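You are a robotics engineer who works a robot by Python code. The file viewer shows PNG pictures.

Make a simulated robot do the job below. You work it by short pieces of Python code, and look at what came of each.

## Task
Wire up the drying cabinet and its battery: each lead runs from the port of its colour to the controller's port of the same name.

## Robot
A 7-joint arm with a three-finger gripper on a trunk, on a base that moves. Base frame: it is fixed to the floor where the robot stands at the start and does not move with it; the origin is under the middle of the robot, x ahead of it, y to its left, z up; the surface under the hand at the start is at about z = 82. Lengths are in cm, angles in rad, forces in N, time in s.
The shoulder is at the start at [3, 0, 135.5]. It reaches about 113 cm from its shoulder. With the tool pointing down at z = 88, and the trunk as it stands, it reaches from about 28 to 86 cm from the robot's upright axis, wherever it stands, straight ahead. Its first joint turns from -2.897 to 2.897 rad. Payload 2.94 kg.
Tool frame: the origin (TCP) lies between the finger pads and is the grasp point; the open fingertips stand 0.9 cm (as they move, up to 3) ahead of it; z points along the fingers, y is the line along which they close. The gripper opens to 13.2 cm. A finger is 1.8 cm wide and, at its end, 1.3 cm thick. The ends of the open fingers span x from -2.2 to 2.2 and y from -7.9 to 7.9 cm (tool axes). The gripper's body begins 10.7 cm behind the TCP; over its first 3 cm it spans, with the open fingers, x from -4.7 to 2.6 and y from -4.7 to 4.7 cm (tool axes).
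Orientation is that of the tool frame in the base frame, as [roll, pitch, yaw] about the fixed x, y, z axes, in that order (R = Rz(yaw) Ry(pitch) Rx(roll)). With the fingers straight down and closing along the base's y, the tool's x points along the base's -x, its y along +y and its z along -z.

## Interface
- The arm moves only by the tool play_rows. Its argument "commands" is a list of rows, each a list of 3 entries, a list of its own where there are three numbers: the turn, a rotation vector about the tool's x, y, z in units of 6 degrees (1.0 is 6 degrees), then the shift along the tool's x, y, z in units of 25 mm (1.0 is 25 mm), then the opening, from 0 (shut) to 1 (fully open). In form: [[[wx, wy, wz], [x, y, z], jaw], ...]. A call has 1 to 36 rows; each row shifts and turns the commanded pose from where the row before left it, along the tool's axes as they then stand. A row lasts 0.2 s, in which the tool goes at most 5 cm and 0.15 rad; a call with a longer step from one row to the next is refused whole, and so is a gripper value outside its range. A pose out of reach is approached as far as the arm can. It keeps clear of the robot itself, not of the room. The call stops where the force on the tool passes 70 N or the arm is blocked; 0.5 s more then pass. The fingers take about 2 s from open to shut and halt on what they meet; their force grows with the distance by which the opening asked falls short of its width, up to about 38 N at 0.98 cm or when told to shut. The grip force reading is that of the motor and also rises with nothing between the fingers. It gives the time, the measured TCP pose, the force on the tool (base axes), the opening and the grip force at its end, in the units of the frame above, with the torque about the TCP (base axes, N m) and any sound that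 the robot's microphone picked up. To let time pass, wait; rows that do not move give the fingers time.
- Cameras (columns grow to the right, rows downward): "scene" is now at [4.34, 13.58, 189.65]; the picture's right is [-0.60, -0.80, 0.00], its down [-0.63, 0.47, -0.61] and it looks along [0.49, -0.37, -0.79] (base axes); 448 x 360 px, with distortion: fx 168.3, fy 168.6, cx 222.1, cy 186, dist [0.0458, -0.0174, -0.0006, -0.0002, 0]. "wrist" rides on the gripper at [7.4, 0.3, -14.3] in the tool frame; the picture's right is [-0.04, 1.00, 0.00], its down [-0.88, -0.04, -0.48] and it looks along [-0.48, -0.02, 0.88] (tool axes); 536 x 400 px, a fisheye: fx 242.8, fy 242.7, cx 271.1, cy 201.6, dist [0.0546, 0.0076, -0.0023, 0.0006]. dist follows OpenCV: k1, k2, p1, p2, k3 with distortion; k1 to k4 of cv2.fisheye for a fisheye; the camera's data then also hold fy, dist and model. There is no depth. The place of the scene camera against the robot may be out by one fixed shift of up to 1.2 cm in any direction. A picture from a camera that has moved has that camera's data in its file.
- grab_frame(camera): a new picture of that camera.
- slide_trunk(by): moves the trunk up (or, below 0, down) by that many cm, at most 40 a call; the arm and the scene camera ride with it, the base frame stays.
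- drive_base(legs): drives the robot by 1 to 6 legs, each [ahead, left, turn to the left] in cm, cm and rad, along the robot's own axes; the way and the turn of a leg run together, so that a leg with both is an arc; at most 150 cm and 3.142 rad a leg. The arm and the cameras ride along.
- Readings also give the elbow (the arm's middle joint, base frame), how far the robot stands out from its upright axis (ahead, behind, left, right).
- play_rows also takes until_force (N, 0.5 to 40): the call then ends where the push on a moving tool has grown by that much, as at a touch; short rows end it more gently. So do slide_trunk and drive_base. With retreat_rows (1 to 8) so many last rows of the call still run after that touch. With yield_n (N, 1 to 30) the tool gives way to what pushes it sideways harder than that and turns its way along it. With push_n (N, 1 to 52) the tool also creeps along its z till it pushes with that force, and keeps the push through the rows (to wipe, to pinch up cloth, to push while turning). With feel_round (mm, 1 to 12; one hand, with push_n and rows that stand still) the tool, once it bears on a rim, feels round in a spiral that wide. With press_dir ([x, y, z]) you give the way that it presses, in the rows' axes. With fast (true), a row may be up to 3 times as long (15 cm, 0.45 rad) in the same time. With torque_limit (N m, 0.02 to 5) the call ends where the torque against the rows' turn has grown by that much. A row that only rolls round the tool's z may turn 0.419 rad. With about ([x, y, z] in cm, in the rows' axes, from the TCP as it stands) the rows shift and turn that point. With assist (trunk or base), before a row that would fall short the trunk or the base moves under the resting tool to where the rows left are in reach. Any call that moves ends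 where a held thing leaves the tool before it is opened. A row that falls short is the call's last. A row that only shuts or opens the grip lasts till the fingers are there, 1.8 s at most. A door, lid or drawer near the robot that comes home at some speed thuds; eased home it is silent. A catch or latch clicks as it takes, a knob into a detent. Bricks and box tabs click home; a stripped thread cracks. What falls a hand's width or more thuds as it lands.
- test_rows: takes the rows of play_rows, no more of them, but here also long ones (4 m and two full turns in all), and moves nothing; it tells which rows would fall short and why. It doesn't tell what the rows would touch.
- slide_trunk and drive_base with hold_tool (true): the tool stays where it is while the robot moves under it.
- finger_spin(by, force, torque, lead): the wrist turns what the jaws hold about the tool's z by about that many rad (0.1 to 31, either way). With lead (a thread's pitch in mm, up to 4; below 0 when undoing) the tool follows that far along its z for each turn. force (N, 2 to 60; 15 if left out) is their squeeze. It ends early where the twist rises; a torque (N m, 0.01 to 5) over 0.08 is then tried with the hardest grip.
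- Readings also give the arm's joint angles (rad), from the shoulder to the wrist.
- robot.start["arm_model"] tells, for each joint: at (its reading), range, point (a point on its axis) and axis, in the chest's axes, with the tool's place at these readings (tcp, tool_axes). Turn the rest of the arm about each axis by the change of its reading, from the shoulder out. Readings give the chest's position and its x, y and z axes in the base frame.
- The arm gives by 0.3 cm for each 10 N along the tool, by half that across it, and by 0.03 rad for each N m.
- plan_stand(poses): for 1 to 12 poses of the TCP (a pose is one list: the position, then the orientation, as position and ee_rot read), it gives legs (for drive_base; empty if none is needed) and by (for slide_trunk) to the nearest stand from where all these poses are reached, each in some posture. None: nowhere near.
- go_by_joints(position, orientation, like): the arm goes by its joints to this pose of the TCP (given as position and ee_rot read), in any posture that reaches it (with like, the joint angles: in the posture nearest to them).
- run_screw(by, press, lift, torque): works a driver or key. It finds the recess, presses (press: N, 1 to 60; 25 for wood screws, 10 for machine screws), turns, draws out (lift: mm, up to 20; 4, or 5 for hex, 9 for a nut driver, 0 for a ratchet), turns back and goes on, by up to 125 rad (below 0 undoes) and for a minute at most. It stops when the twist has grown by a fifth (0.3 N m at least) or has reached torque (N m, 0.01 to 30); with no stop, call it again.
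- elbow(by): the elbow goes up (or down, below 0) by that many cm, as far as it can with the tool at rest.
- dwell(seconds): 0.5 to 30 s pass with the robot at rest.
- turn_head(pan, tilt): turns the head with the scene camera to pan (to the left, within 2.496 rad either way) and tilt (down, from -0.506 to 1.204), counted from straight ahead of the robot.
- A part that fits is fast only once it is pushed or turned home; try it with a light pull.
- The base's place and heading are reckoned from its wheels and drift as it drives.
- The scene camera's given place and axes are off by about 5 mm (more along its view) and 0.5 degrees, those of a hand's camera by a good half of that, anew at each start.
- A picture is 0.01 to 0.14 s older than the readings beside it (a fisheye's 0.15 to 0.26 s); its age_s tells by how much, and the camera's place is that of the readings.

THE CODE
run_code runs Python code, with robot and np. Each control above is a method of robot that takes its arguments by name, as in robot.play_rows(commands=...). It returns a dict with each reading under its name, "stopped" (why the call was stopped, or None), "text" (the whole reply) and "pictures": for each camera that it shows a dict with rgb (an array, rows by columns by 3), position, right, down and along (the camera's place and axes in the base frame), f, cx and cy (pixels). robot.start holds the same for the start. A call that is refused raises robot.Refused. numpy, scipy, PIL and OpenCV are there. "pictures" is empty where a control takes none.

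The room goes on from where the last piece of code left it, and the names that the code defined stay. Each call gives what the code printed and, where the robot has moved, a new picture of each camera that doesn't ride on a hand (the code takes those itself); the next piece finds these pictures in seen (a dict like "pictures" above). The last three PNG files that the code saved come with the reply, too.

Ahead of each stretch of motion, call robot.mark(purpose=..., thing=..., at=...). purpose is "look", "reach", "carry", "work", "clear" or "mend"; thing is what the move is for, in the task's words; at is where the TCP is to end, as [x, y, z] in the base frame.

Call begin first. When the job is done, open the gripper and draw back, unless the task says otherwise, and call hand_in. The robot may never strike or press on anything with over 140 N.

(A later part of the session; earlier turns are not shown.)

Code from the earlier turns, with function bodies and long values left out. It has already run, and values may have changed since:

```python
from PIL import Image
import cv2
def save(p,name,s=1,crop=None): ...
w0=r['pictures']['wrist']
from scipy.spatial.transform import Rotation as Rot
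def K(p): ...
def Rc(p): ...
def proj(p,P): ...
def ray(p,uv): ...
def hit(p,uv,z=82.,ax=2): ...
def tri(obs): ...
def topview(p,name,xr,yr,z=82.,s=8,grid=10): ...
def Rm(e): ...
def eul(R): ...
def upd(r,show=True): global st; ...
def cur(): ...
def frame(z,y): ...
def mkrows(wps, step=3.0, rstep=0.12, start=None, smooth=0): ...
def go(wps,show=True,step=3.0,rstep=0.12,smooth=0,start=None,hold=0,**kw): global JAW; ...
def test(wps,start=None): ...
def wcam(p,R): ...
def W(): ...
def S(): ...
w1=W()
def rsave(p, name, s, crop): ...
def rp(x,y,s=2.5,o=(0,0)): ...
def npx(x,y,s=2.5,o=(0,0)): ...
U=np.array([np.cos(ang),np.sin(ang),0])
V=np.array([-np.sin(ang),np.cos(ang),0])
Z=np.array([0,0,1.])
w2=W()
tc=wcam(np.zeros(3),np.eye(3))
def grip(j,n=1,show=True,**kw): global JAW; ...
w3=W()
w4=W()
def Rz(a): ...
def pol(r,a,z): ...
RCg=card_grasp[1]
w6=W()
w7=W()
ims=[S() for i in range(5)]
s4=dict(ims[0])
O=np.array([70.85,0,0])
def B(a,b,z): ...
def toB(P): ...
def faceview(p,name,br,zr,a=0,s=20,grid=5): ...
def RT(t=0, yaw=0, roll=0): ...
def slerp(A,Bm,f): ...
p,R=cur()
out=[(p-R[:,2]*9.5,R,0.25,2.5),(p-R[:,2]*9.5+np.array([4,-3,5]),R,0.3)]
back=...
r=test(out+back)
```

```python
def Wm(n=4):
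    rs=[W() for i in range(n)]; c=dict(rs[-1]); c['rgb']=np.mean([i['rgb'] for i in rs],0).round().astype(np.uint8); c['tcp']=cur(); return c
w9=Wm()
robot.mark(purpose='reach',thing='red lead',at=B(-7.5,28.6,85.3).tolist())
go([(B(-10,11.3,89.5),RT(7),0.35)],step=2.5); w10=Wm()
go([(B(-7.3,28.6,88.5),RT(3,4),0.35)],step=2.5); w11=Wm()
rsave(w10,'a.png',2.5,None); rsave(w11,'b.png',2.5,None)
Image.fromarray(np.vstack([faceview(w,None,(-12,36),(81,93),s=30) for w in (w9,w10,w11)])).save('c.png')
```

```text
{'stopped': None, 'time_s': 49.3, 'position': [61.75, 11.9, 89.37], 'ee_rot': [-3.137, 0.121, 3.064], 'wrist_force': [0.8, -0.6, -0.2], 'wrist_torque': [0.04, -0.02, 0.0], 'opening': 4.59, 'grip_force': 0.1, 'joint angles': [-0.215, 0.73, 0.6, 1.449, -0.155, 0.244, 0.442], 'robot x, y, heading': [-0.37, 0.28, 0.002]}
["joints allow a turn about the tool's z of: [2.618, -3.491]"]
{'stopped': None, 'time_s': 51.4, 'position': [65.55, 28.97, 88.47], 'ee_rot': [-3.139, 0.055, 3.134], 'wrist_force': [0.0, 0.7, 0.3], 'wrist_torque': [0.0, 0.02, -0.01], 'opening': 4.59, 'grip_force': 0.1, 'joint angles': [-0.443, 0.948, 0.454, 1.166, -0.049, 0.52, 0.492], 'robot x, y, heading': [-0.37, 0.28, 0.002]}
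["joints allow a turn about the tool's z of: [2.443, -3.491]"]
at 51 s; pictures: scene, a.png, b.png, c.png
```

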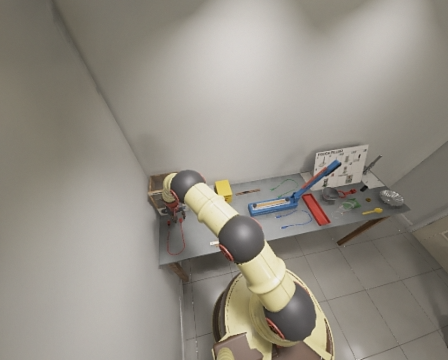

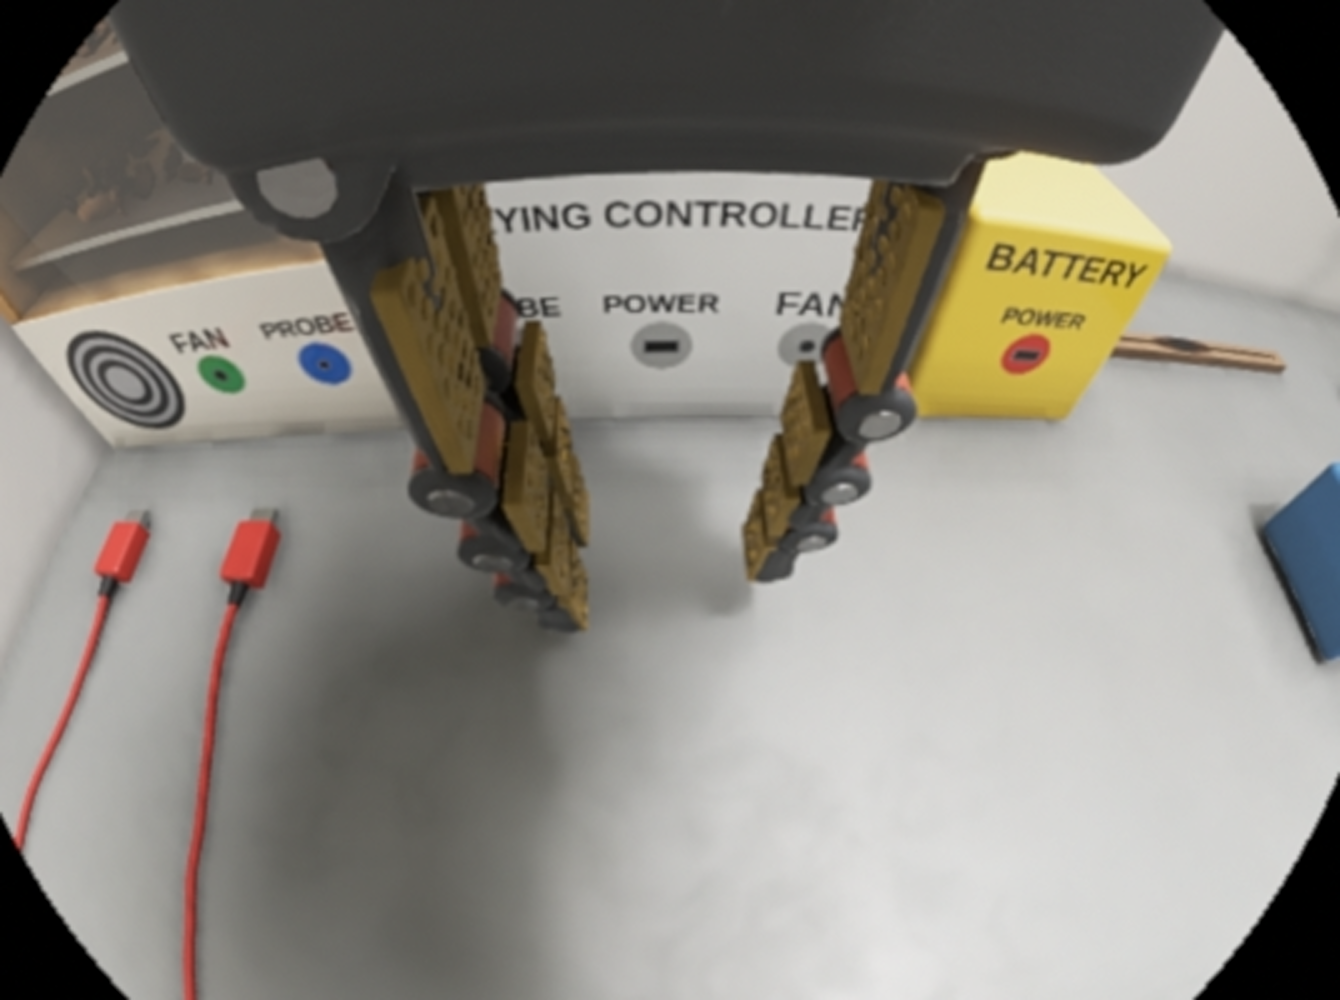

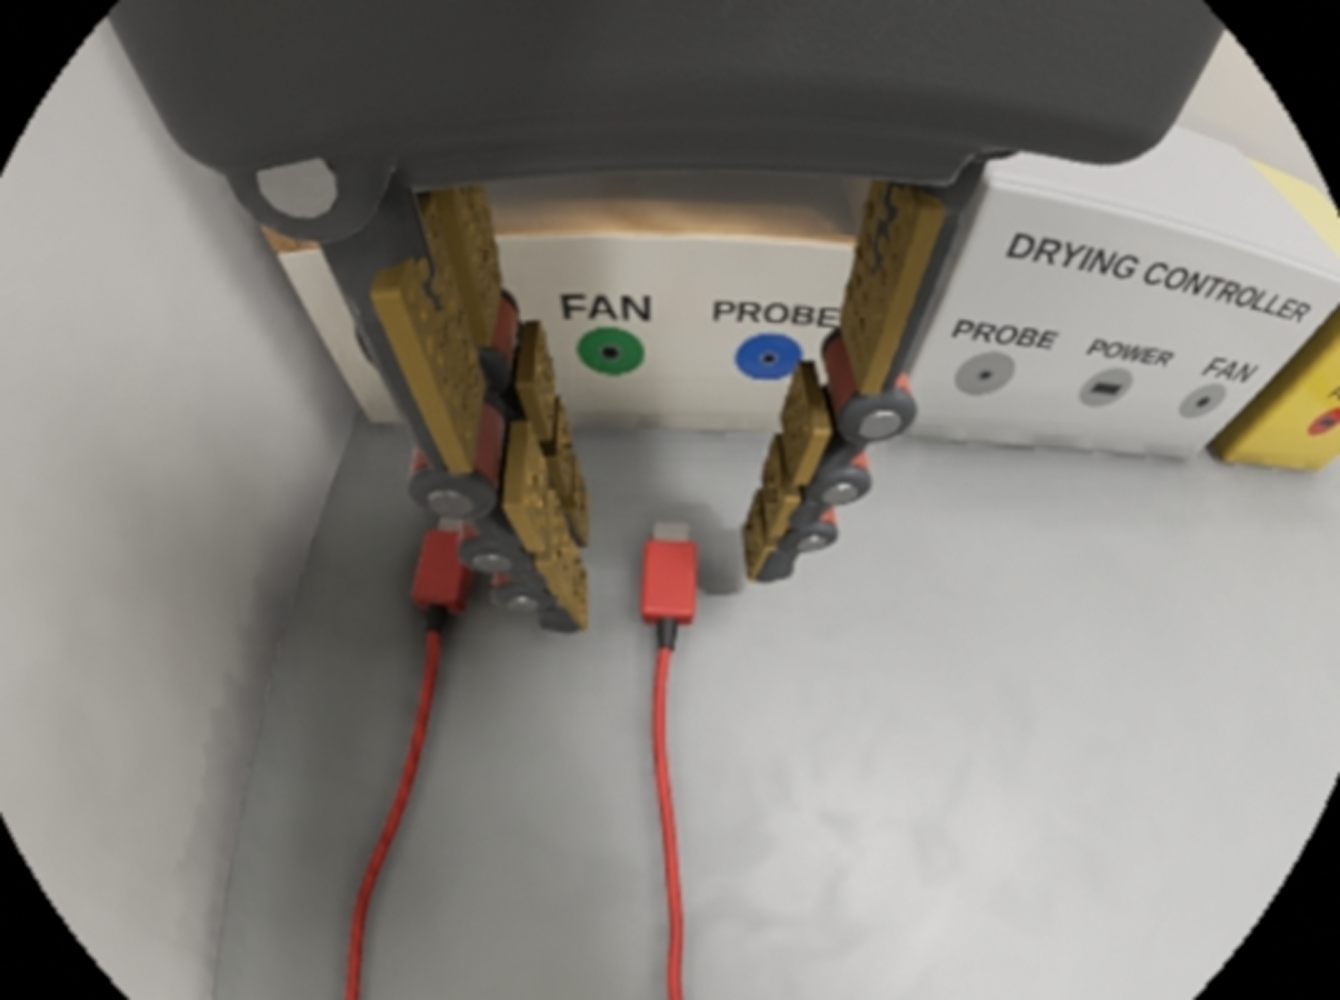

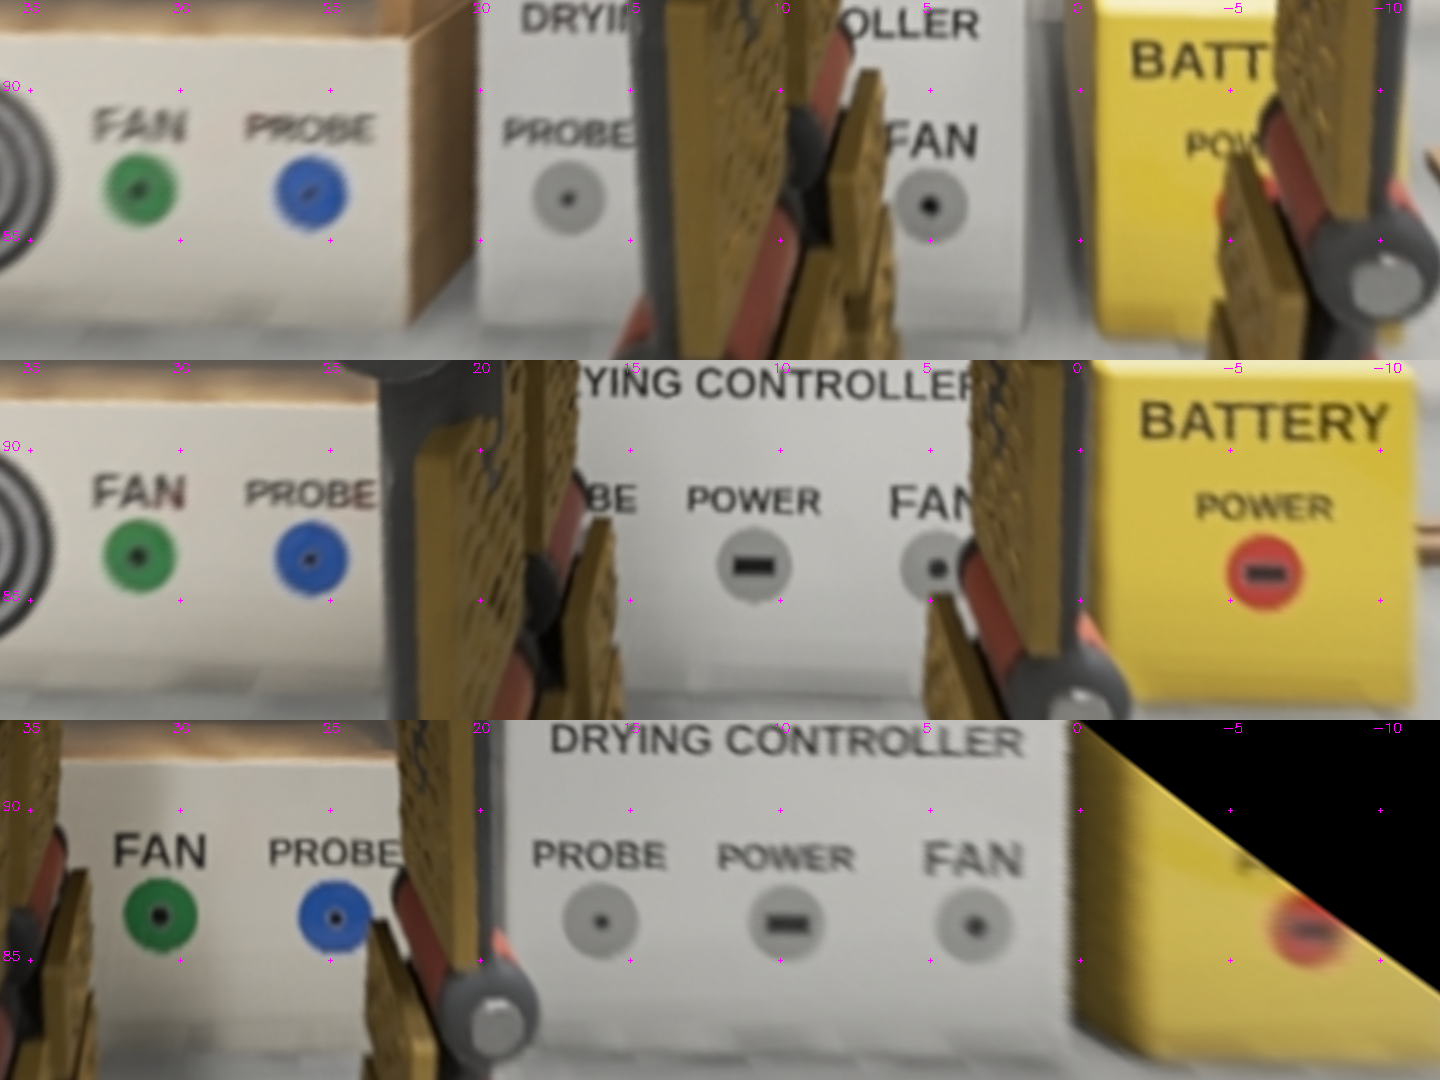

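```python
from scipy.optimize import minimize, least_squares
from scipy.ndimage import map_coordinates
def samp(p,P):
    uv=proj(p,P); return np.stack([map_coordinates(p['rgb'][...,k].astype(float),[uv[...,1],uv[...,0]],order=1) for k in range(3)],-1)
def finddisc(p,b,z,a=0,r=1.22,arc=(0,360)):
    th=np.radians(np.linspace(*arc,90)); D=np.cos(th)[:,None]*V+np.sin(th)[:,None]*Z
    def f(x):
        c=B(a,x[0],x[1]); d=(samp(p,c+D*(x[2]+.1))-samp(p,c+D*(x[2]-.1)))[:,1]
        return -np.mean(np.clip(d,0,None))
    x=minimize(f,[b,z,r],method='Nelder-Mead',options=dict(initial_simplex=np.array([b,z,r])+np.vstack([np.zeros(3),np.eye(3)*.08]))).x
    return proj(p,B(a,x[0],x[1])),x
def f30(x,y): return 36-x/30,93-(y%360)/30
OBS={'cFAN':[(w9,141,190),(w10,139,556),(w11,160,915)],'cPROBE':[(w9,311,192),(w10,311,558),(w11,335,917)],'PROBE':[(w9,569,198),(w11,601,921)],'POWER':[(w10,754,565),(w11,787,923)],'FAN':[(w9,931,205),(w11,974,925)],'bPOWER':[(w10,1265,573),(w11,1309,930)]}
PO={};PORT={}
for k,v in OBS.items():
    PO[k]=[]
    for w,x,y in v:
        uv,xx=finddisc(w,*f30(x,y)); 
        if np.abs(xx[:2]-f30(x,y)).max()>.12: uv=proj(w,B(0,*f30(x,y)))
        PO[k].append((w,uv))
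    if k=='FAN': PO[k].append((w10,proj(w10,B(0,*f30(938,568)))))
    X,res=tri(PO[k]); PORT[k]=X; print(k,toB(X),res)
rsave(w11,'a.png',12,(230,195,310,275)); rsave(w10,'b.png',12,(30,190,130,260))
Image.fromarray(np.hstack([topview(w,None,(61,72),(25,33),z=83.2,s=55,grid=1) for w in (w9,w10,w11)])).save('c.png')
```

```text
cFAN [-0.65 30.57 87.16] [array([ 0.1, -0.6]), array([-0.3,  0.8]), array([ 0.1, -0.1])]
cPROBE [-0.69 25.01 87.1 ] [array([ 0.3, -0.5]), array([-0.5,  0.9]), array([ 0.2, -0.3])]
PROBE [-0.72 16.56 87.06] [array([-0., -0.]), array([-0.,  0.])]
POWER [-0.99 10.9  87.14] [array([-0.1,  0.9]), array([ 0.2, -0.8])]
FAN [-0.89  4.95 86.96] [array([ 0.6, -0.1]), array([ 0.6, -0.7]), array([-1.2,  1. ])]
bPOWER [-1.26 -4.92 87.15] [array([-0.2,  0.9]), array([ 0.2, -0.7])]
at 51 s; pictures: a.png, b.png, c.png
```

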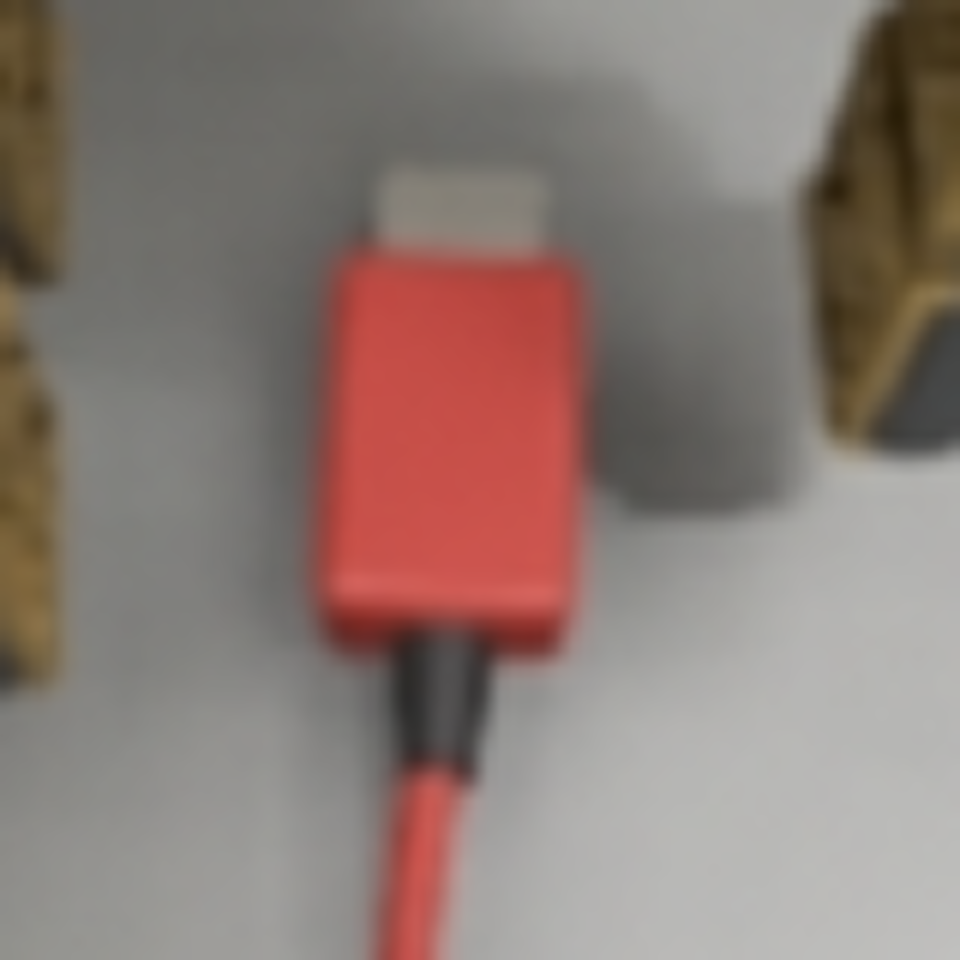

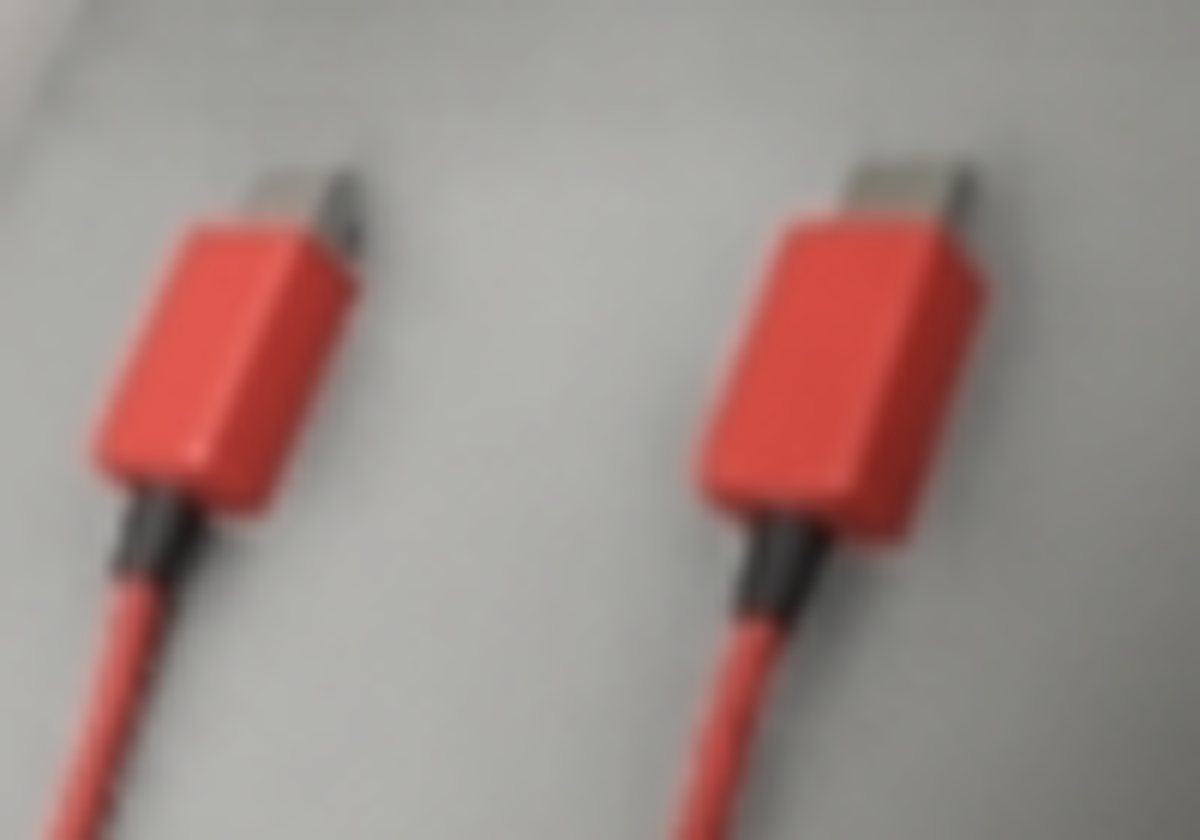

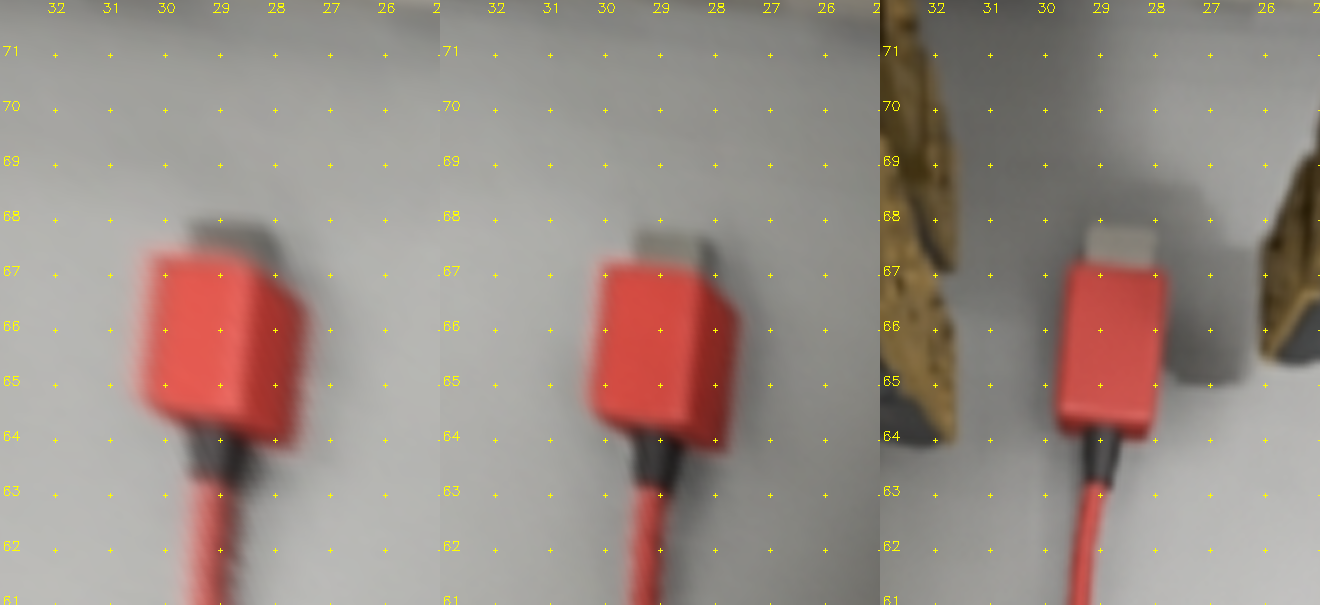

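```python
A=lambda x,y:rp(x,y,12,(230,195)); C_=lambda x,y:rp(x,y,12,(30,190))
RP1={'FL':(A(337,250),C_(785,220)),'FR':(A(583,257),C_(940,215)),'RL':(A(322,598),C_(697,487)),'RR':(A(572,607),C_(858,492)),'TL':(A(380,168),C_(862,165)),'TR':(A(548,173),C_(960,163)),'RRb':(A(568,658),C_(908,545)),'tail':(A(435,775),C_(762,620))}
for k,(a,b) in RP1.items(): print(k,tri([(w11,a),(w10,b)]))
ims=[topview(w,None,(71,79),(-38,-12),z=82.4,s=45,grid=1) for w in (w0,w1,w2,w4,w9,w10)]
Image.fromarray(np.vstack(ims[:3])).save('a.png'); Image.fromarray(np.vstack(ims[3:])).save('b.png')
```

```text
FL (array([66.9 , 29.58, 83.78]), [array([ 0.1, -0.6]), array([-0.1,  0.5])])
FR (array([66.73, 27.82, 83.83]), [array([ 0.1, -0.6]), array([-0.1,  0.5])])
RL (array([64.26, 29.79, 83.7 ]), [array([ 0.1, -0.7]), array([-0.1,  0.6])])
RR (array([64.13, 28.09, 83.64]), [array([ 0.1, -0.8]), array([-0.1,  0.7])])
TL (array([67.76, 29.24, 83.36]), [array([ 0.1, -0.8]), array([-0.1,  0.7])])
TR (array([67.56, 28.01, 83.52]), [array([ 0.2, -1. ]), array([-0.1,  0.8])])
RRb (array([64.07, 28.08, 82.8 ]), [array([ 0.1, -0.6]), array([-0.1,  0.6])])
tail (array([63.13, 29.07, 83.28]), [array([ 0.1, -0.3]), array([-0. ,  0.3])])
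at 51 s; pictures: a.png, b.png
```

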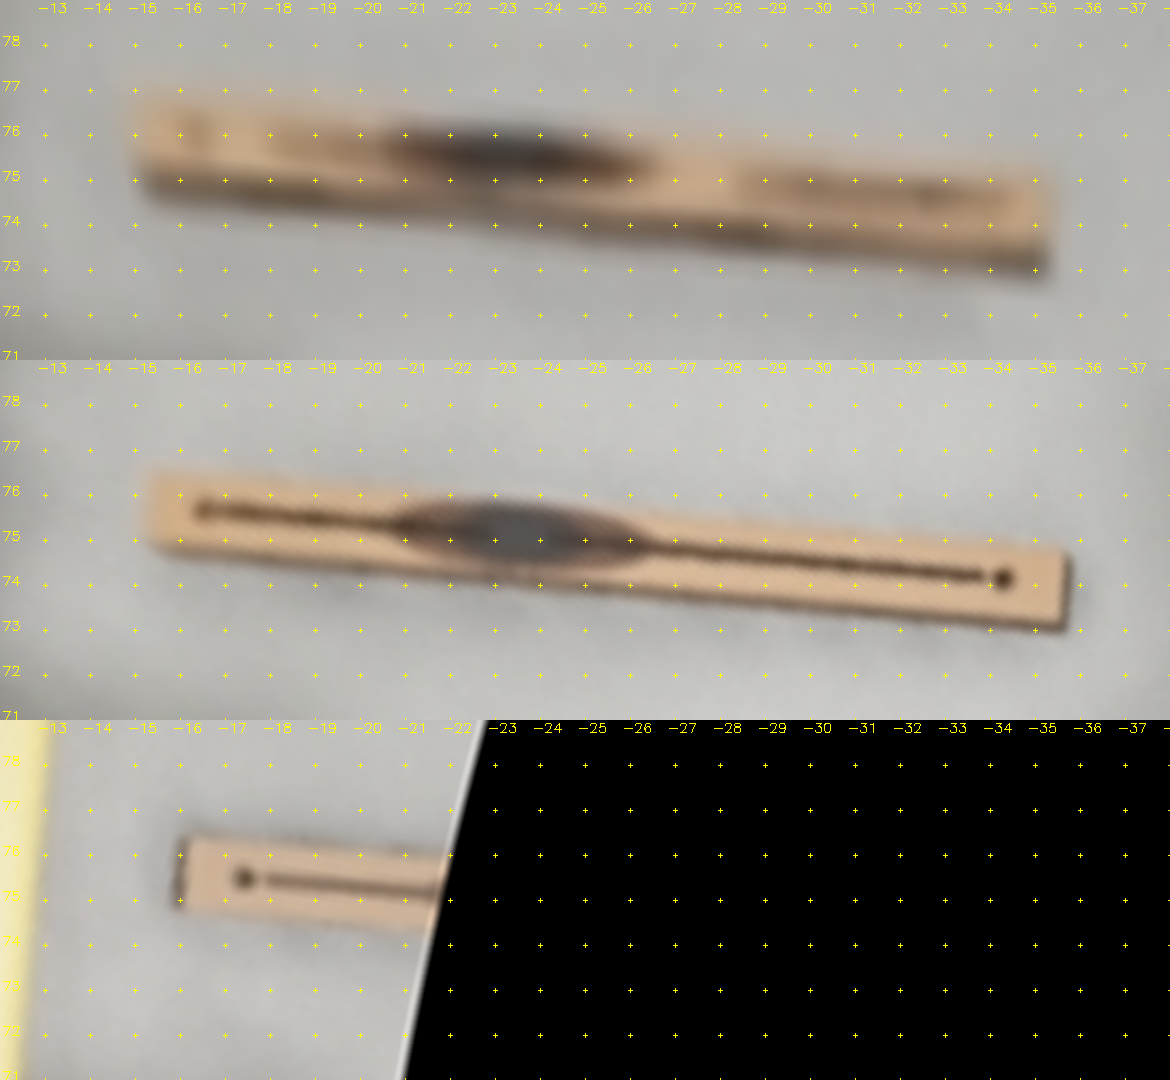

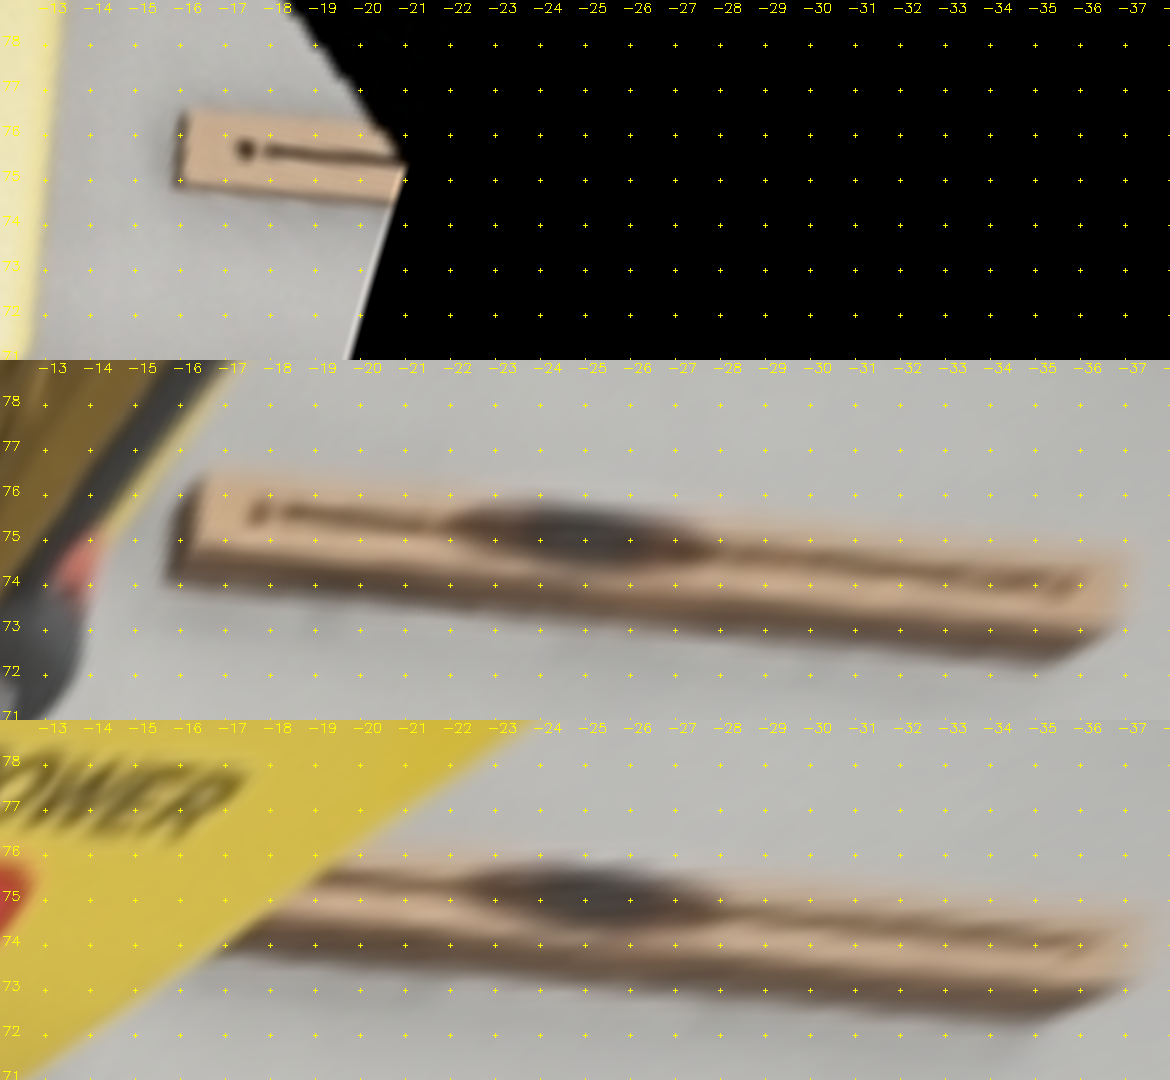

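```python
def sp(w,x,y): return (w,proj(w,[79-(y%360)/45,-12-x/45,82.4]))
LM=dict(PO)
LM['h1']=[sp(w0,195,135),sp(w1,205,511),sp(w2,245,879),sp(w4,246,150),sp(w9,260,513)]
LM['h2']=[sp(w1,1003,579),sp(w9,1063,586),sp(w10,1075,946)]
LM['burn']=[sp(w0,516,161),sp(w1,519,537),sp(w9,582,539),sp(w10,596,899)]
for k,(a,b) in RP1.items(): LM['r'+k]=[(w11,a),(w10,b)]
LM['ctl']=[(w1,rp(440,212)),(w2,rp(656,217))]
LM['frr']=[(w1,rp(622,707)),(w2,rp(937,968)),(w0,npx(118,607,6,(340,140)))]
LM['gus']=[(w1,rp(574,623)),(w2,rp(911,850)),(w3,rp(790,687,2))]
LM['knob']=[(w1,rp(445,728)),(w0,npx(898,578)),(w9,rp(1281,501))]
FING=[(rp(746,582),0.9,-1),(rp(741,528),-0.9,-1),(rp(587,628),2.2,1),(rp(588,545),-0.4,1),(rp(589,497),-2.2,1)]
def adj(w,x):
    c=dict(w); R0=Rc(w); M=R0@Rot.from_rotvec(x[3:6]).as_matrix(); c['position']=w['position']+R0@x[:3]; c['right'],c['down'],c['along']=M.T
    if len(x)>6: c['f']=w['f']*(1+x[6]); c['fy']=w['fy']*(1+x[6])
    return c
def bundle(LM,useF=True):
    cams=[]; 
    for v in LM.values():
        for w,_ in v:
            if not any(w is c for c in cams): cams.append(w)
    keys=list(LM); X0=np.array([tri(LM[k])[0] for k in keys]); nc=len(cams)
    ob=[[(i,uv) for i,k in enumerate(keys) for w,uv in LM[k] if w is c] for c in cams]
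    pi=[keys.index(k) for k in PORT]
    def res(x):
        h=x[:7]; d=x[7:7+6*nc].reshape(nc,6); X=x[7+6*nc:].reshape(-1,3); r=[h[:3]/.3,h[3:6]/.006,h[6:]/.004,(d[:,:3]/.07).ravel(),(d[:,3:]/.002).ravel()]
        for c,o,dd in zip(cams,ob,d):
            cc=adj(adj(c,dd),h); r.append(((proj(cc,X[[i for i,_ in o]])-np.array([u for _,u in o]))/.35).ravel())
        r.append((X[pi,2]-X[pi,2].mean())/.04)
        if useF:
            t=adj(tc,h); F=np.array([hit(t,u,x_,0) for u,x_,s in FING]); r.append([(F[:2,1].mean()+F[2:,1].mean())/.06,(F[:,2].mean()-3.0)/.15])
        return np.concatenate(r)
    s=least_squares(res,np.r_[np.zeros(7+6*nc),X0.ravel()],loss='soft_l1')
    cov=np.linalg.inv(s.jac.T@s.jac)
    return s.x[:7],np.sqrt(np.diag(cov))[:7],dict(zip(keys,s.x[7+6*nc:].reshape(-1,3))),s.x[7:7+6*nc].reshape(nc,6),s.cost
for uf in (False,True):
    H,sd,X,dd,cost=bundle(LM,uf); print(H[:3],H[3:]*1000,'sd',sd[:3],sd[3:]*1000,cost)
print(np.c_[dd[:,:3],dd[:,3:]*1000])
for k in X: print(k,toB(X[k]),X[k])
print([hit(adj(tc,H),u,x_,0) for u,x_,s in FING])
```

```text
[0.34 0.22 0.37] [-3.11 -0.46 -4.48  2.15] sd [0.12 0.2  0.22] [2.88 2.19 2.65 3.16] 10.80394716397026
[0.17 0.06 0.47] [-3.1   1.01 -5.2   2.79] sd [0.05 0.08 0.21] [2.55 1.99 2.39 3.3 ] 11.996596272192301
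[[ 0.08  0.02  0.07 -0.57  0.57 -2.77]
 [-0.06  0.07 -0.03 -1.35 -0.7  -0.16]
 [ 0.03 -0.03  0.01  0.53  0.45  0.94]
 [-0.01  0.    0.01  0.2  -0.28 -0.33]
 [ 0.04 -0.01 -0.03  0.15  1.15  0.11]
 [-0.03 -0.01 -0.    0.28 -0.99  0.16]
 [-0.01 -0.   -0.02  0.45 -0.66 -0.11]
 [ 0.07  0.    0.04 -0.53  2.23  0.78]]
cFAN [-0.24 30.84 86.69] [73.08 30.76 86.69]
cPROBE [-0.28 25.25 86.69] [72.6  25.19 86.69]
PROBE [-0.34 16.84 86.68] [71.86 16.81 86.68]
POWER [-0.4  11.04 86.69] [71.33 11.04 86.69]
FAN [-0.44  5.2  86.66] [70.83  5.22 86.66]
bPOWER [-0.55 -4.96 86.68] [69.9  -4.9  86.68]
h1 [  5.71 -16.17  83.09] [ 75.25 -16.57  83.09]
h2 [  5.74 -33.48  83.04] [ 73.89 -33.83  83.04]
burn [  5.73 -23.03  83.13] [ 74.71 -23.41  83.13]
rFL [-5.86 29.4  83.27] [67.37 29.78 83.27]
rFR [-5.88 27.62 83.32] [67.21 28.01 83.32]
rRL [-8.52 29.38 83.19] [64.71 29.97 83.19]
rRR [-8.5  27.67 83.13] [64.59 28.26 83.13]
rTL [-4.95 29.13 82.85] [68.25 29.44 82.85]
rTR [-5.05 27.88 83.02] [68.05 28.19 83.02]
rRRb [-8.57 27.65 82.28] [64.53 28.25 82.28]
rtail [-9.6  28.57 82.76] [63.58 29.24 82.76]
ctl [ -6.45  24.5  108.54] [ 66.38  24.94 108.54]
frr [ -2.37 -17.63  82.4 ] [ 67.08 -17.38  82.4 ]
gus [-3.36 -9.35 82.66] [66.75 -9.05 82.66]
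knob [-11.71 -22.83  91.46] [ 57.35 -21.82  91.46]
[array([ 0.9 , -2.33,  3.02]), array([-0.9 , -2.36,  3.05]), array([2.2 , 2.36, 2.83]), array([-0.4 ,  2.36,  2.84]), array([-2.2 ,  2.39,  3.11])]
at 51 s; pictures: none, as the robot has not moved
```

```python
PORT={k:X[k] for k in PORT}
ang=np.radians(-5.08); U=np.array([np.cos(ang),np.sin(ang),0]); V=np.array([-np.sin(ang),np.cos(ang),0]); O=np.array([70.35,0,0])
for k in PORT: print(k,toB(PORT[k]))
tcc=adj(tc,H)
def WC(n=3):
    w=Wm(n); c=adj(w,H); c['raw']=w; return c
rear=(X['rRL']+X['rRR'])/2; tgt=rear+U*0.25; tgt[2]=82.2
Rg=RT(1.5); pg=tgt-Rg[:,2]*3.0
robot.mark(purpose='reach',thing='red lead',at=pg.tolist())
go([(pg+Z*1.0,Rg,0.25,0.8)],hold=1)
w12=WC(); 
go([(pg-Z*0.5,Rg,0.25,0.15)],until_force=3)
w13=WC()
Image.fromarray(np.hstack([cv2.resize(np.ascontiguousarray(np.rot90(w['rgb'],2)[170:290,205:330]),None,fx=6,fy=6,interpolation=cv2.INTER_CUBIC) for w in (w12,w13)])).save('a.png')
print(pg)
```

```text
cFAN [-0.   30.88 86.69]
cPROBE [ 0.01 25.29 86.69]
PROBE [ 0.01 16.88 86.68]
POWER [ 0.   11.08 86.69]
FAN [ 0.02  5.24 86.66]
bPOWER [-0.01 -4.92 86.68]
{'stopped': None, 'time_s': 52.5, 'position': [64.98, 29.35, 86.16], 'ee_rot': [-3.14, 0.025, 3.057], 'wrist_force': [0.3, 0.4, -0.3], 'wrist_torque': [-0.01, 0.0, -0.02], 'opening': 3.27, 'grip_force': 0.0, 'joint angles': [-0.445, 1.0, 0.449, 1.131, -0.024, 0.532, 0.548], 'robot x, y, heading': [-0.37, 0.28, 0.002]}
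["joints allow a turn about the tool's z of: [2.443, -3.491]"]
{'stopped': "stopped in row 10: the force on the tool changed by as much as was asked; the commanded pose now lies on the row's line, as far along as the tool got", 'time_s': 54.9, 'position': [64.82, 29.03, 85.03], 'ee_rot': [3.138, 0.024, 3.053], 'wrist_force': [0.1, 0.4, 0.7], 'wrist_torque': [0.01, -0.01, -0.02], 'opening': 3.27, 'grip_force': 0.7, 'joint angles': [-0.442, 1.019, 0.452, 1.121, -0.017, 0.522, 0.545], 'robot x, y, heading': [-0.37, 0.28, 0.002]}
["joints allow a turn about the tool's z of: [2.443, -3.491]", "stopped in row 10: the force on the tool changed by as much as was asked; the commanded pose now lies on the row's line, as far along as the tool got"]
[64.82 29.1  85.2 ]
at 55 s; pictures: scene, a.png
```

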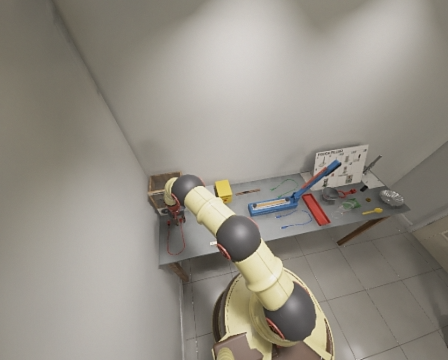

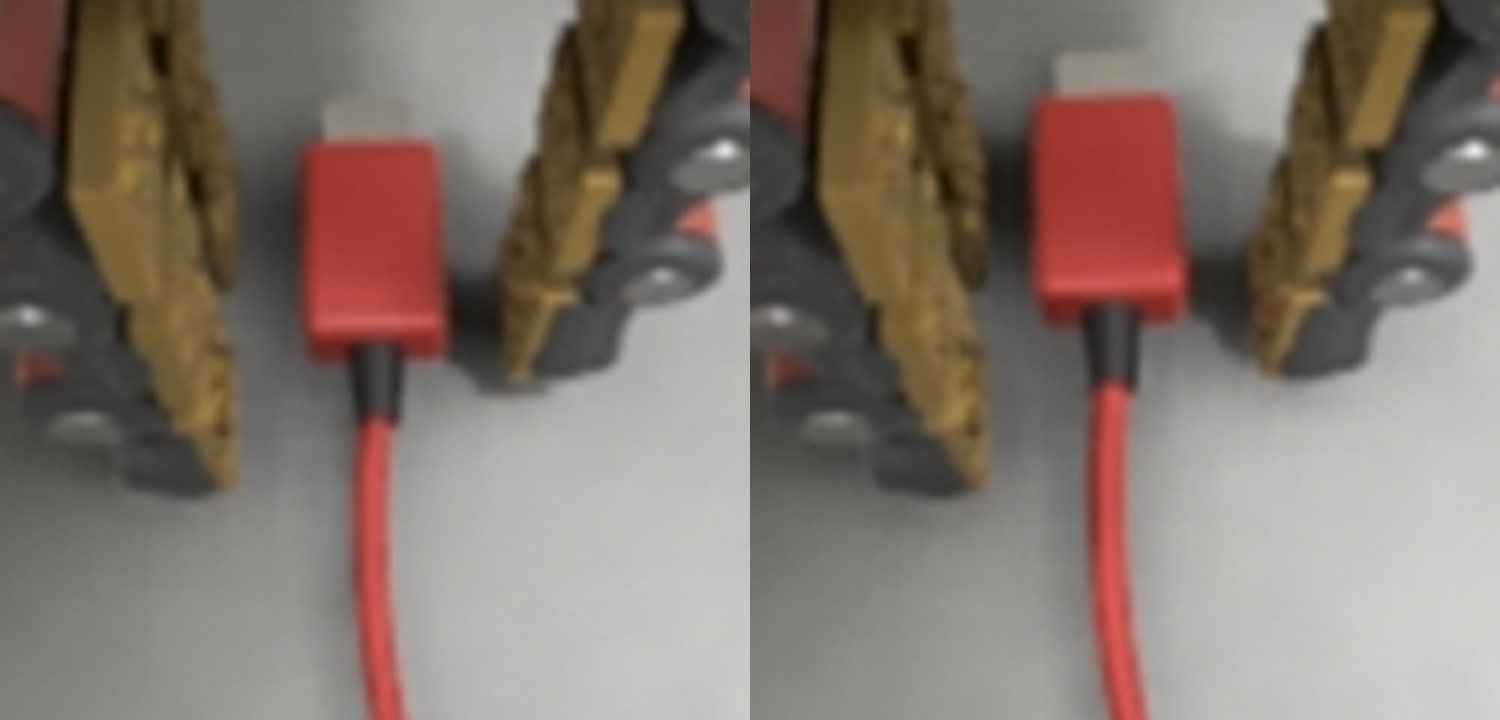

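```python
def inT(P,pose=None):
    p,R=pose or cur(); return (np.asarray(P)-p)@R
q=lambda x,y:rp(x-750,y,6,(205,170))
print([inT(hit(w13,q(*c),83.05)) for c in [(1038,97),(1174,95),(1035,290),(1185,285)]])
p,R=cur()
go([(p+Z*0.13,R,0.2),(None,None,0)],hold=2)
w14=WC(); rsave(w14,'a.png',9,(205,150,330,290))
```

```text
[array([-2.72,  1.  ,  2.05]), array([-2.68, -0.74,  2.04]), array([0.  , 1.08, 1.98]), array([ 0.01, -0.71,  1.98])]
{'stopped': None, 'time_s': 56.3, 'position': [64.78, 28.96, 85.09], 'ee_rot': [3.138, 0.024, 3.053], 'wrist_force': [-0.2, 0.4, -0.7], 'wrist_torque': [0.02, 0.0, 0.0], 'opening': 1.84, 'grip_force': 38.6, 'joint angles': [-0.442, 1.018, 0.452, 1.121, -0.017, 0.524, 0.546], 'robot x, y, heading': [-0.37, 0.28, 0.002]}
['mean force: [-0.31, -0.16, -0.08]', "joints allow a turn about the tool's z of: [2.443, -3.491]"]
at 56 s; pictures: scene, a.png
```

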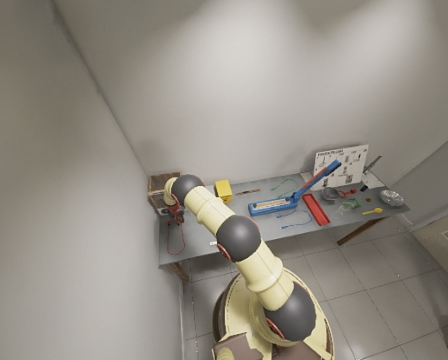

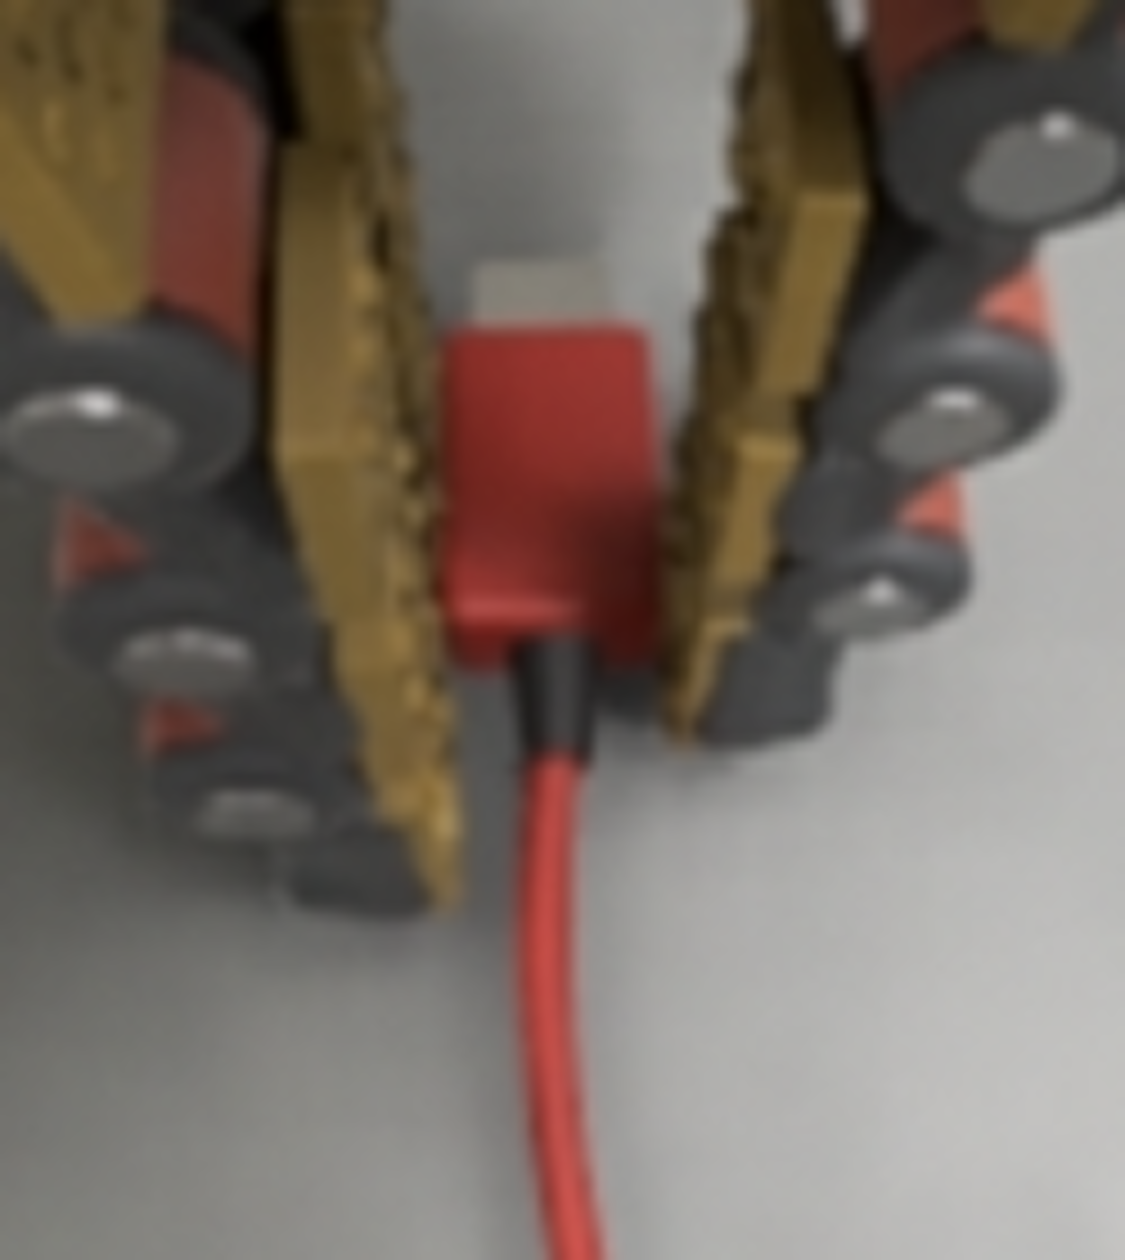

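```python
q=lambda x,y:rp(x,y,9,(205,150))
TZ=82.03
tl,tr=[hit(w14,q(*c),TZ+0.725) for c in [(475,261),(605,258)]]
cs=[hit(w14,q(*c),TZ+1.0) for c in [(442,327),(647,324),(447,622),(662,618)]]
print(inT(tl),inT(tr),[inT(c) for c in cs])
p,R=cur(); tipT=inT((tl+tr)/2-Z*0.225); PF=np.stack([U,V,Z],1); plugR=R.T@PF   # plug axes in the tool frame
print(tipT)
def pose_for(port,gap,db=0,dz=0):
    R=PF@plugR.T; return PORT[port]-U*gap+V*db+Z*dz-R@tipT,R
pp,Rp=pose_for('bPOWER',1.2)
robot.mark(purpose='carry',thing='red lead',at=pp.tolist())
go([(p+Z*3-V*0.5,R,0,1.5),(B(-8.3,22,90.5),Rp,0),(B(-7.5,-1,90),Rp,0),(pp,Rp,0,1.2)],step=2.5,smooth=1,hold=1)
w15=WC(); rsave(w15,'a.png',2.5,None); rsave(w15,'b.png',9,(205,130,330,270)); s5=S(); save(s5,'c.png',7,(135,160,320,280)); print(pp)
```

```text
[-3.51  0.73  2.42] [-3.5  -0.43  2.42] [array([-2.66,  1.03,  2.13]), array([-2.62, -0.73,  2.12]), array([0.13, 1.03, 2.06]), array([ 0.16, -0.68,  2.05])]
[-3.5   0.15  2.65]
{'stopped': None, 'time_s': 61.2, 'position': [65.15, -4.59, 89.37], 'ee_rot': [3.138, 0.024, 3.053], 'wrist_force': [0.2, -0.7, -0.5], 'wrist_torque': [0.02, 0.05, 0.02], 'opening': 1.84, 'grip_force': 38.3, 'joint angles': [0.079, 0.805, 0.548, 1.328, 0.009, 0.429, 0.002], 'robot x, y, heading': [-0.37, 0.28, 0.002]}
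["joints allow a turn about the tool's z of: [2.967, -2.967]"]
[65.14 -4.64 89.24]
at 61 s; pictures: scene, a.png, b.png, c.png
```

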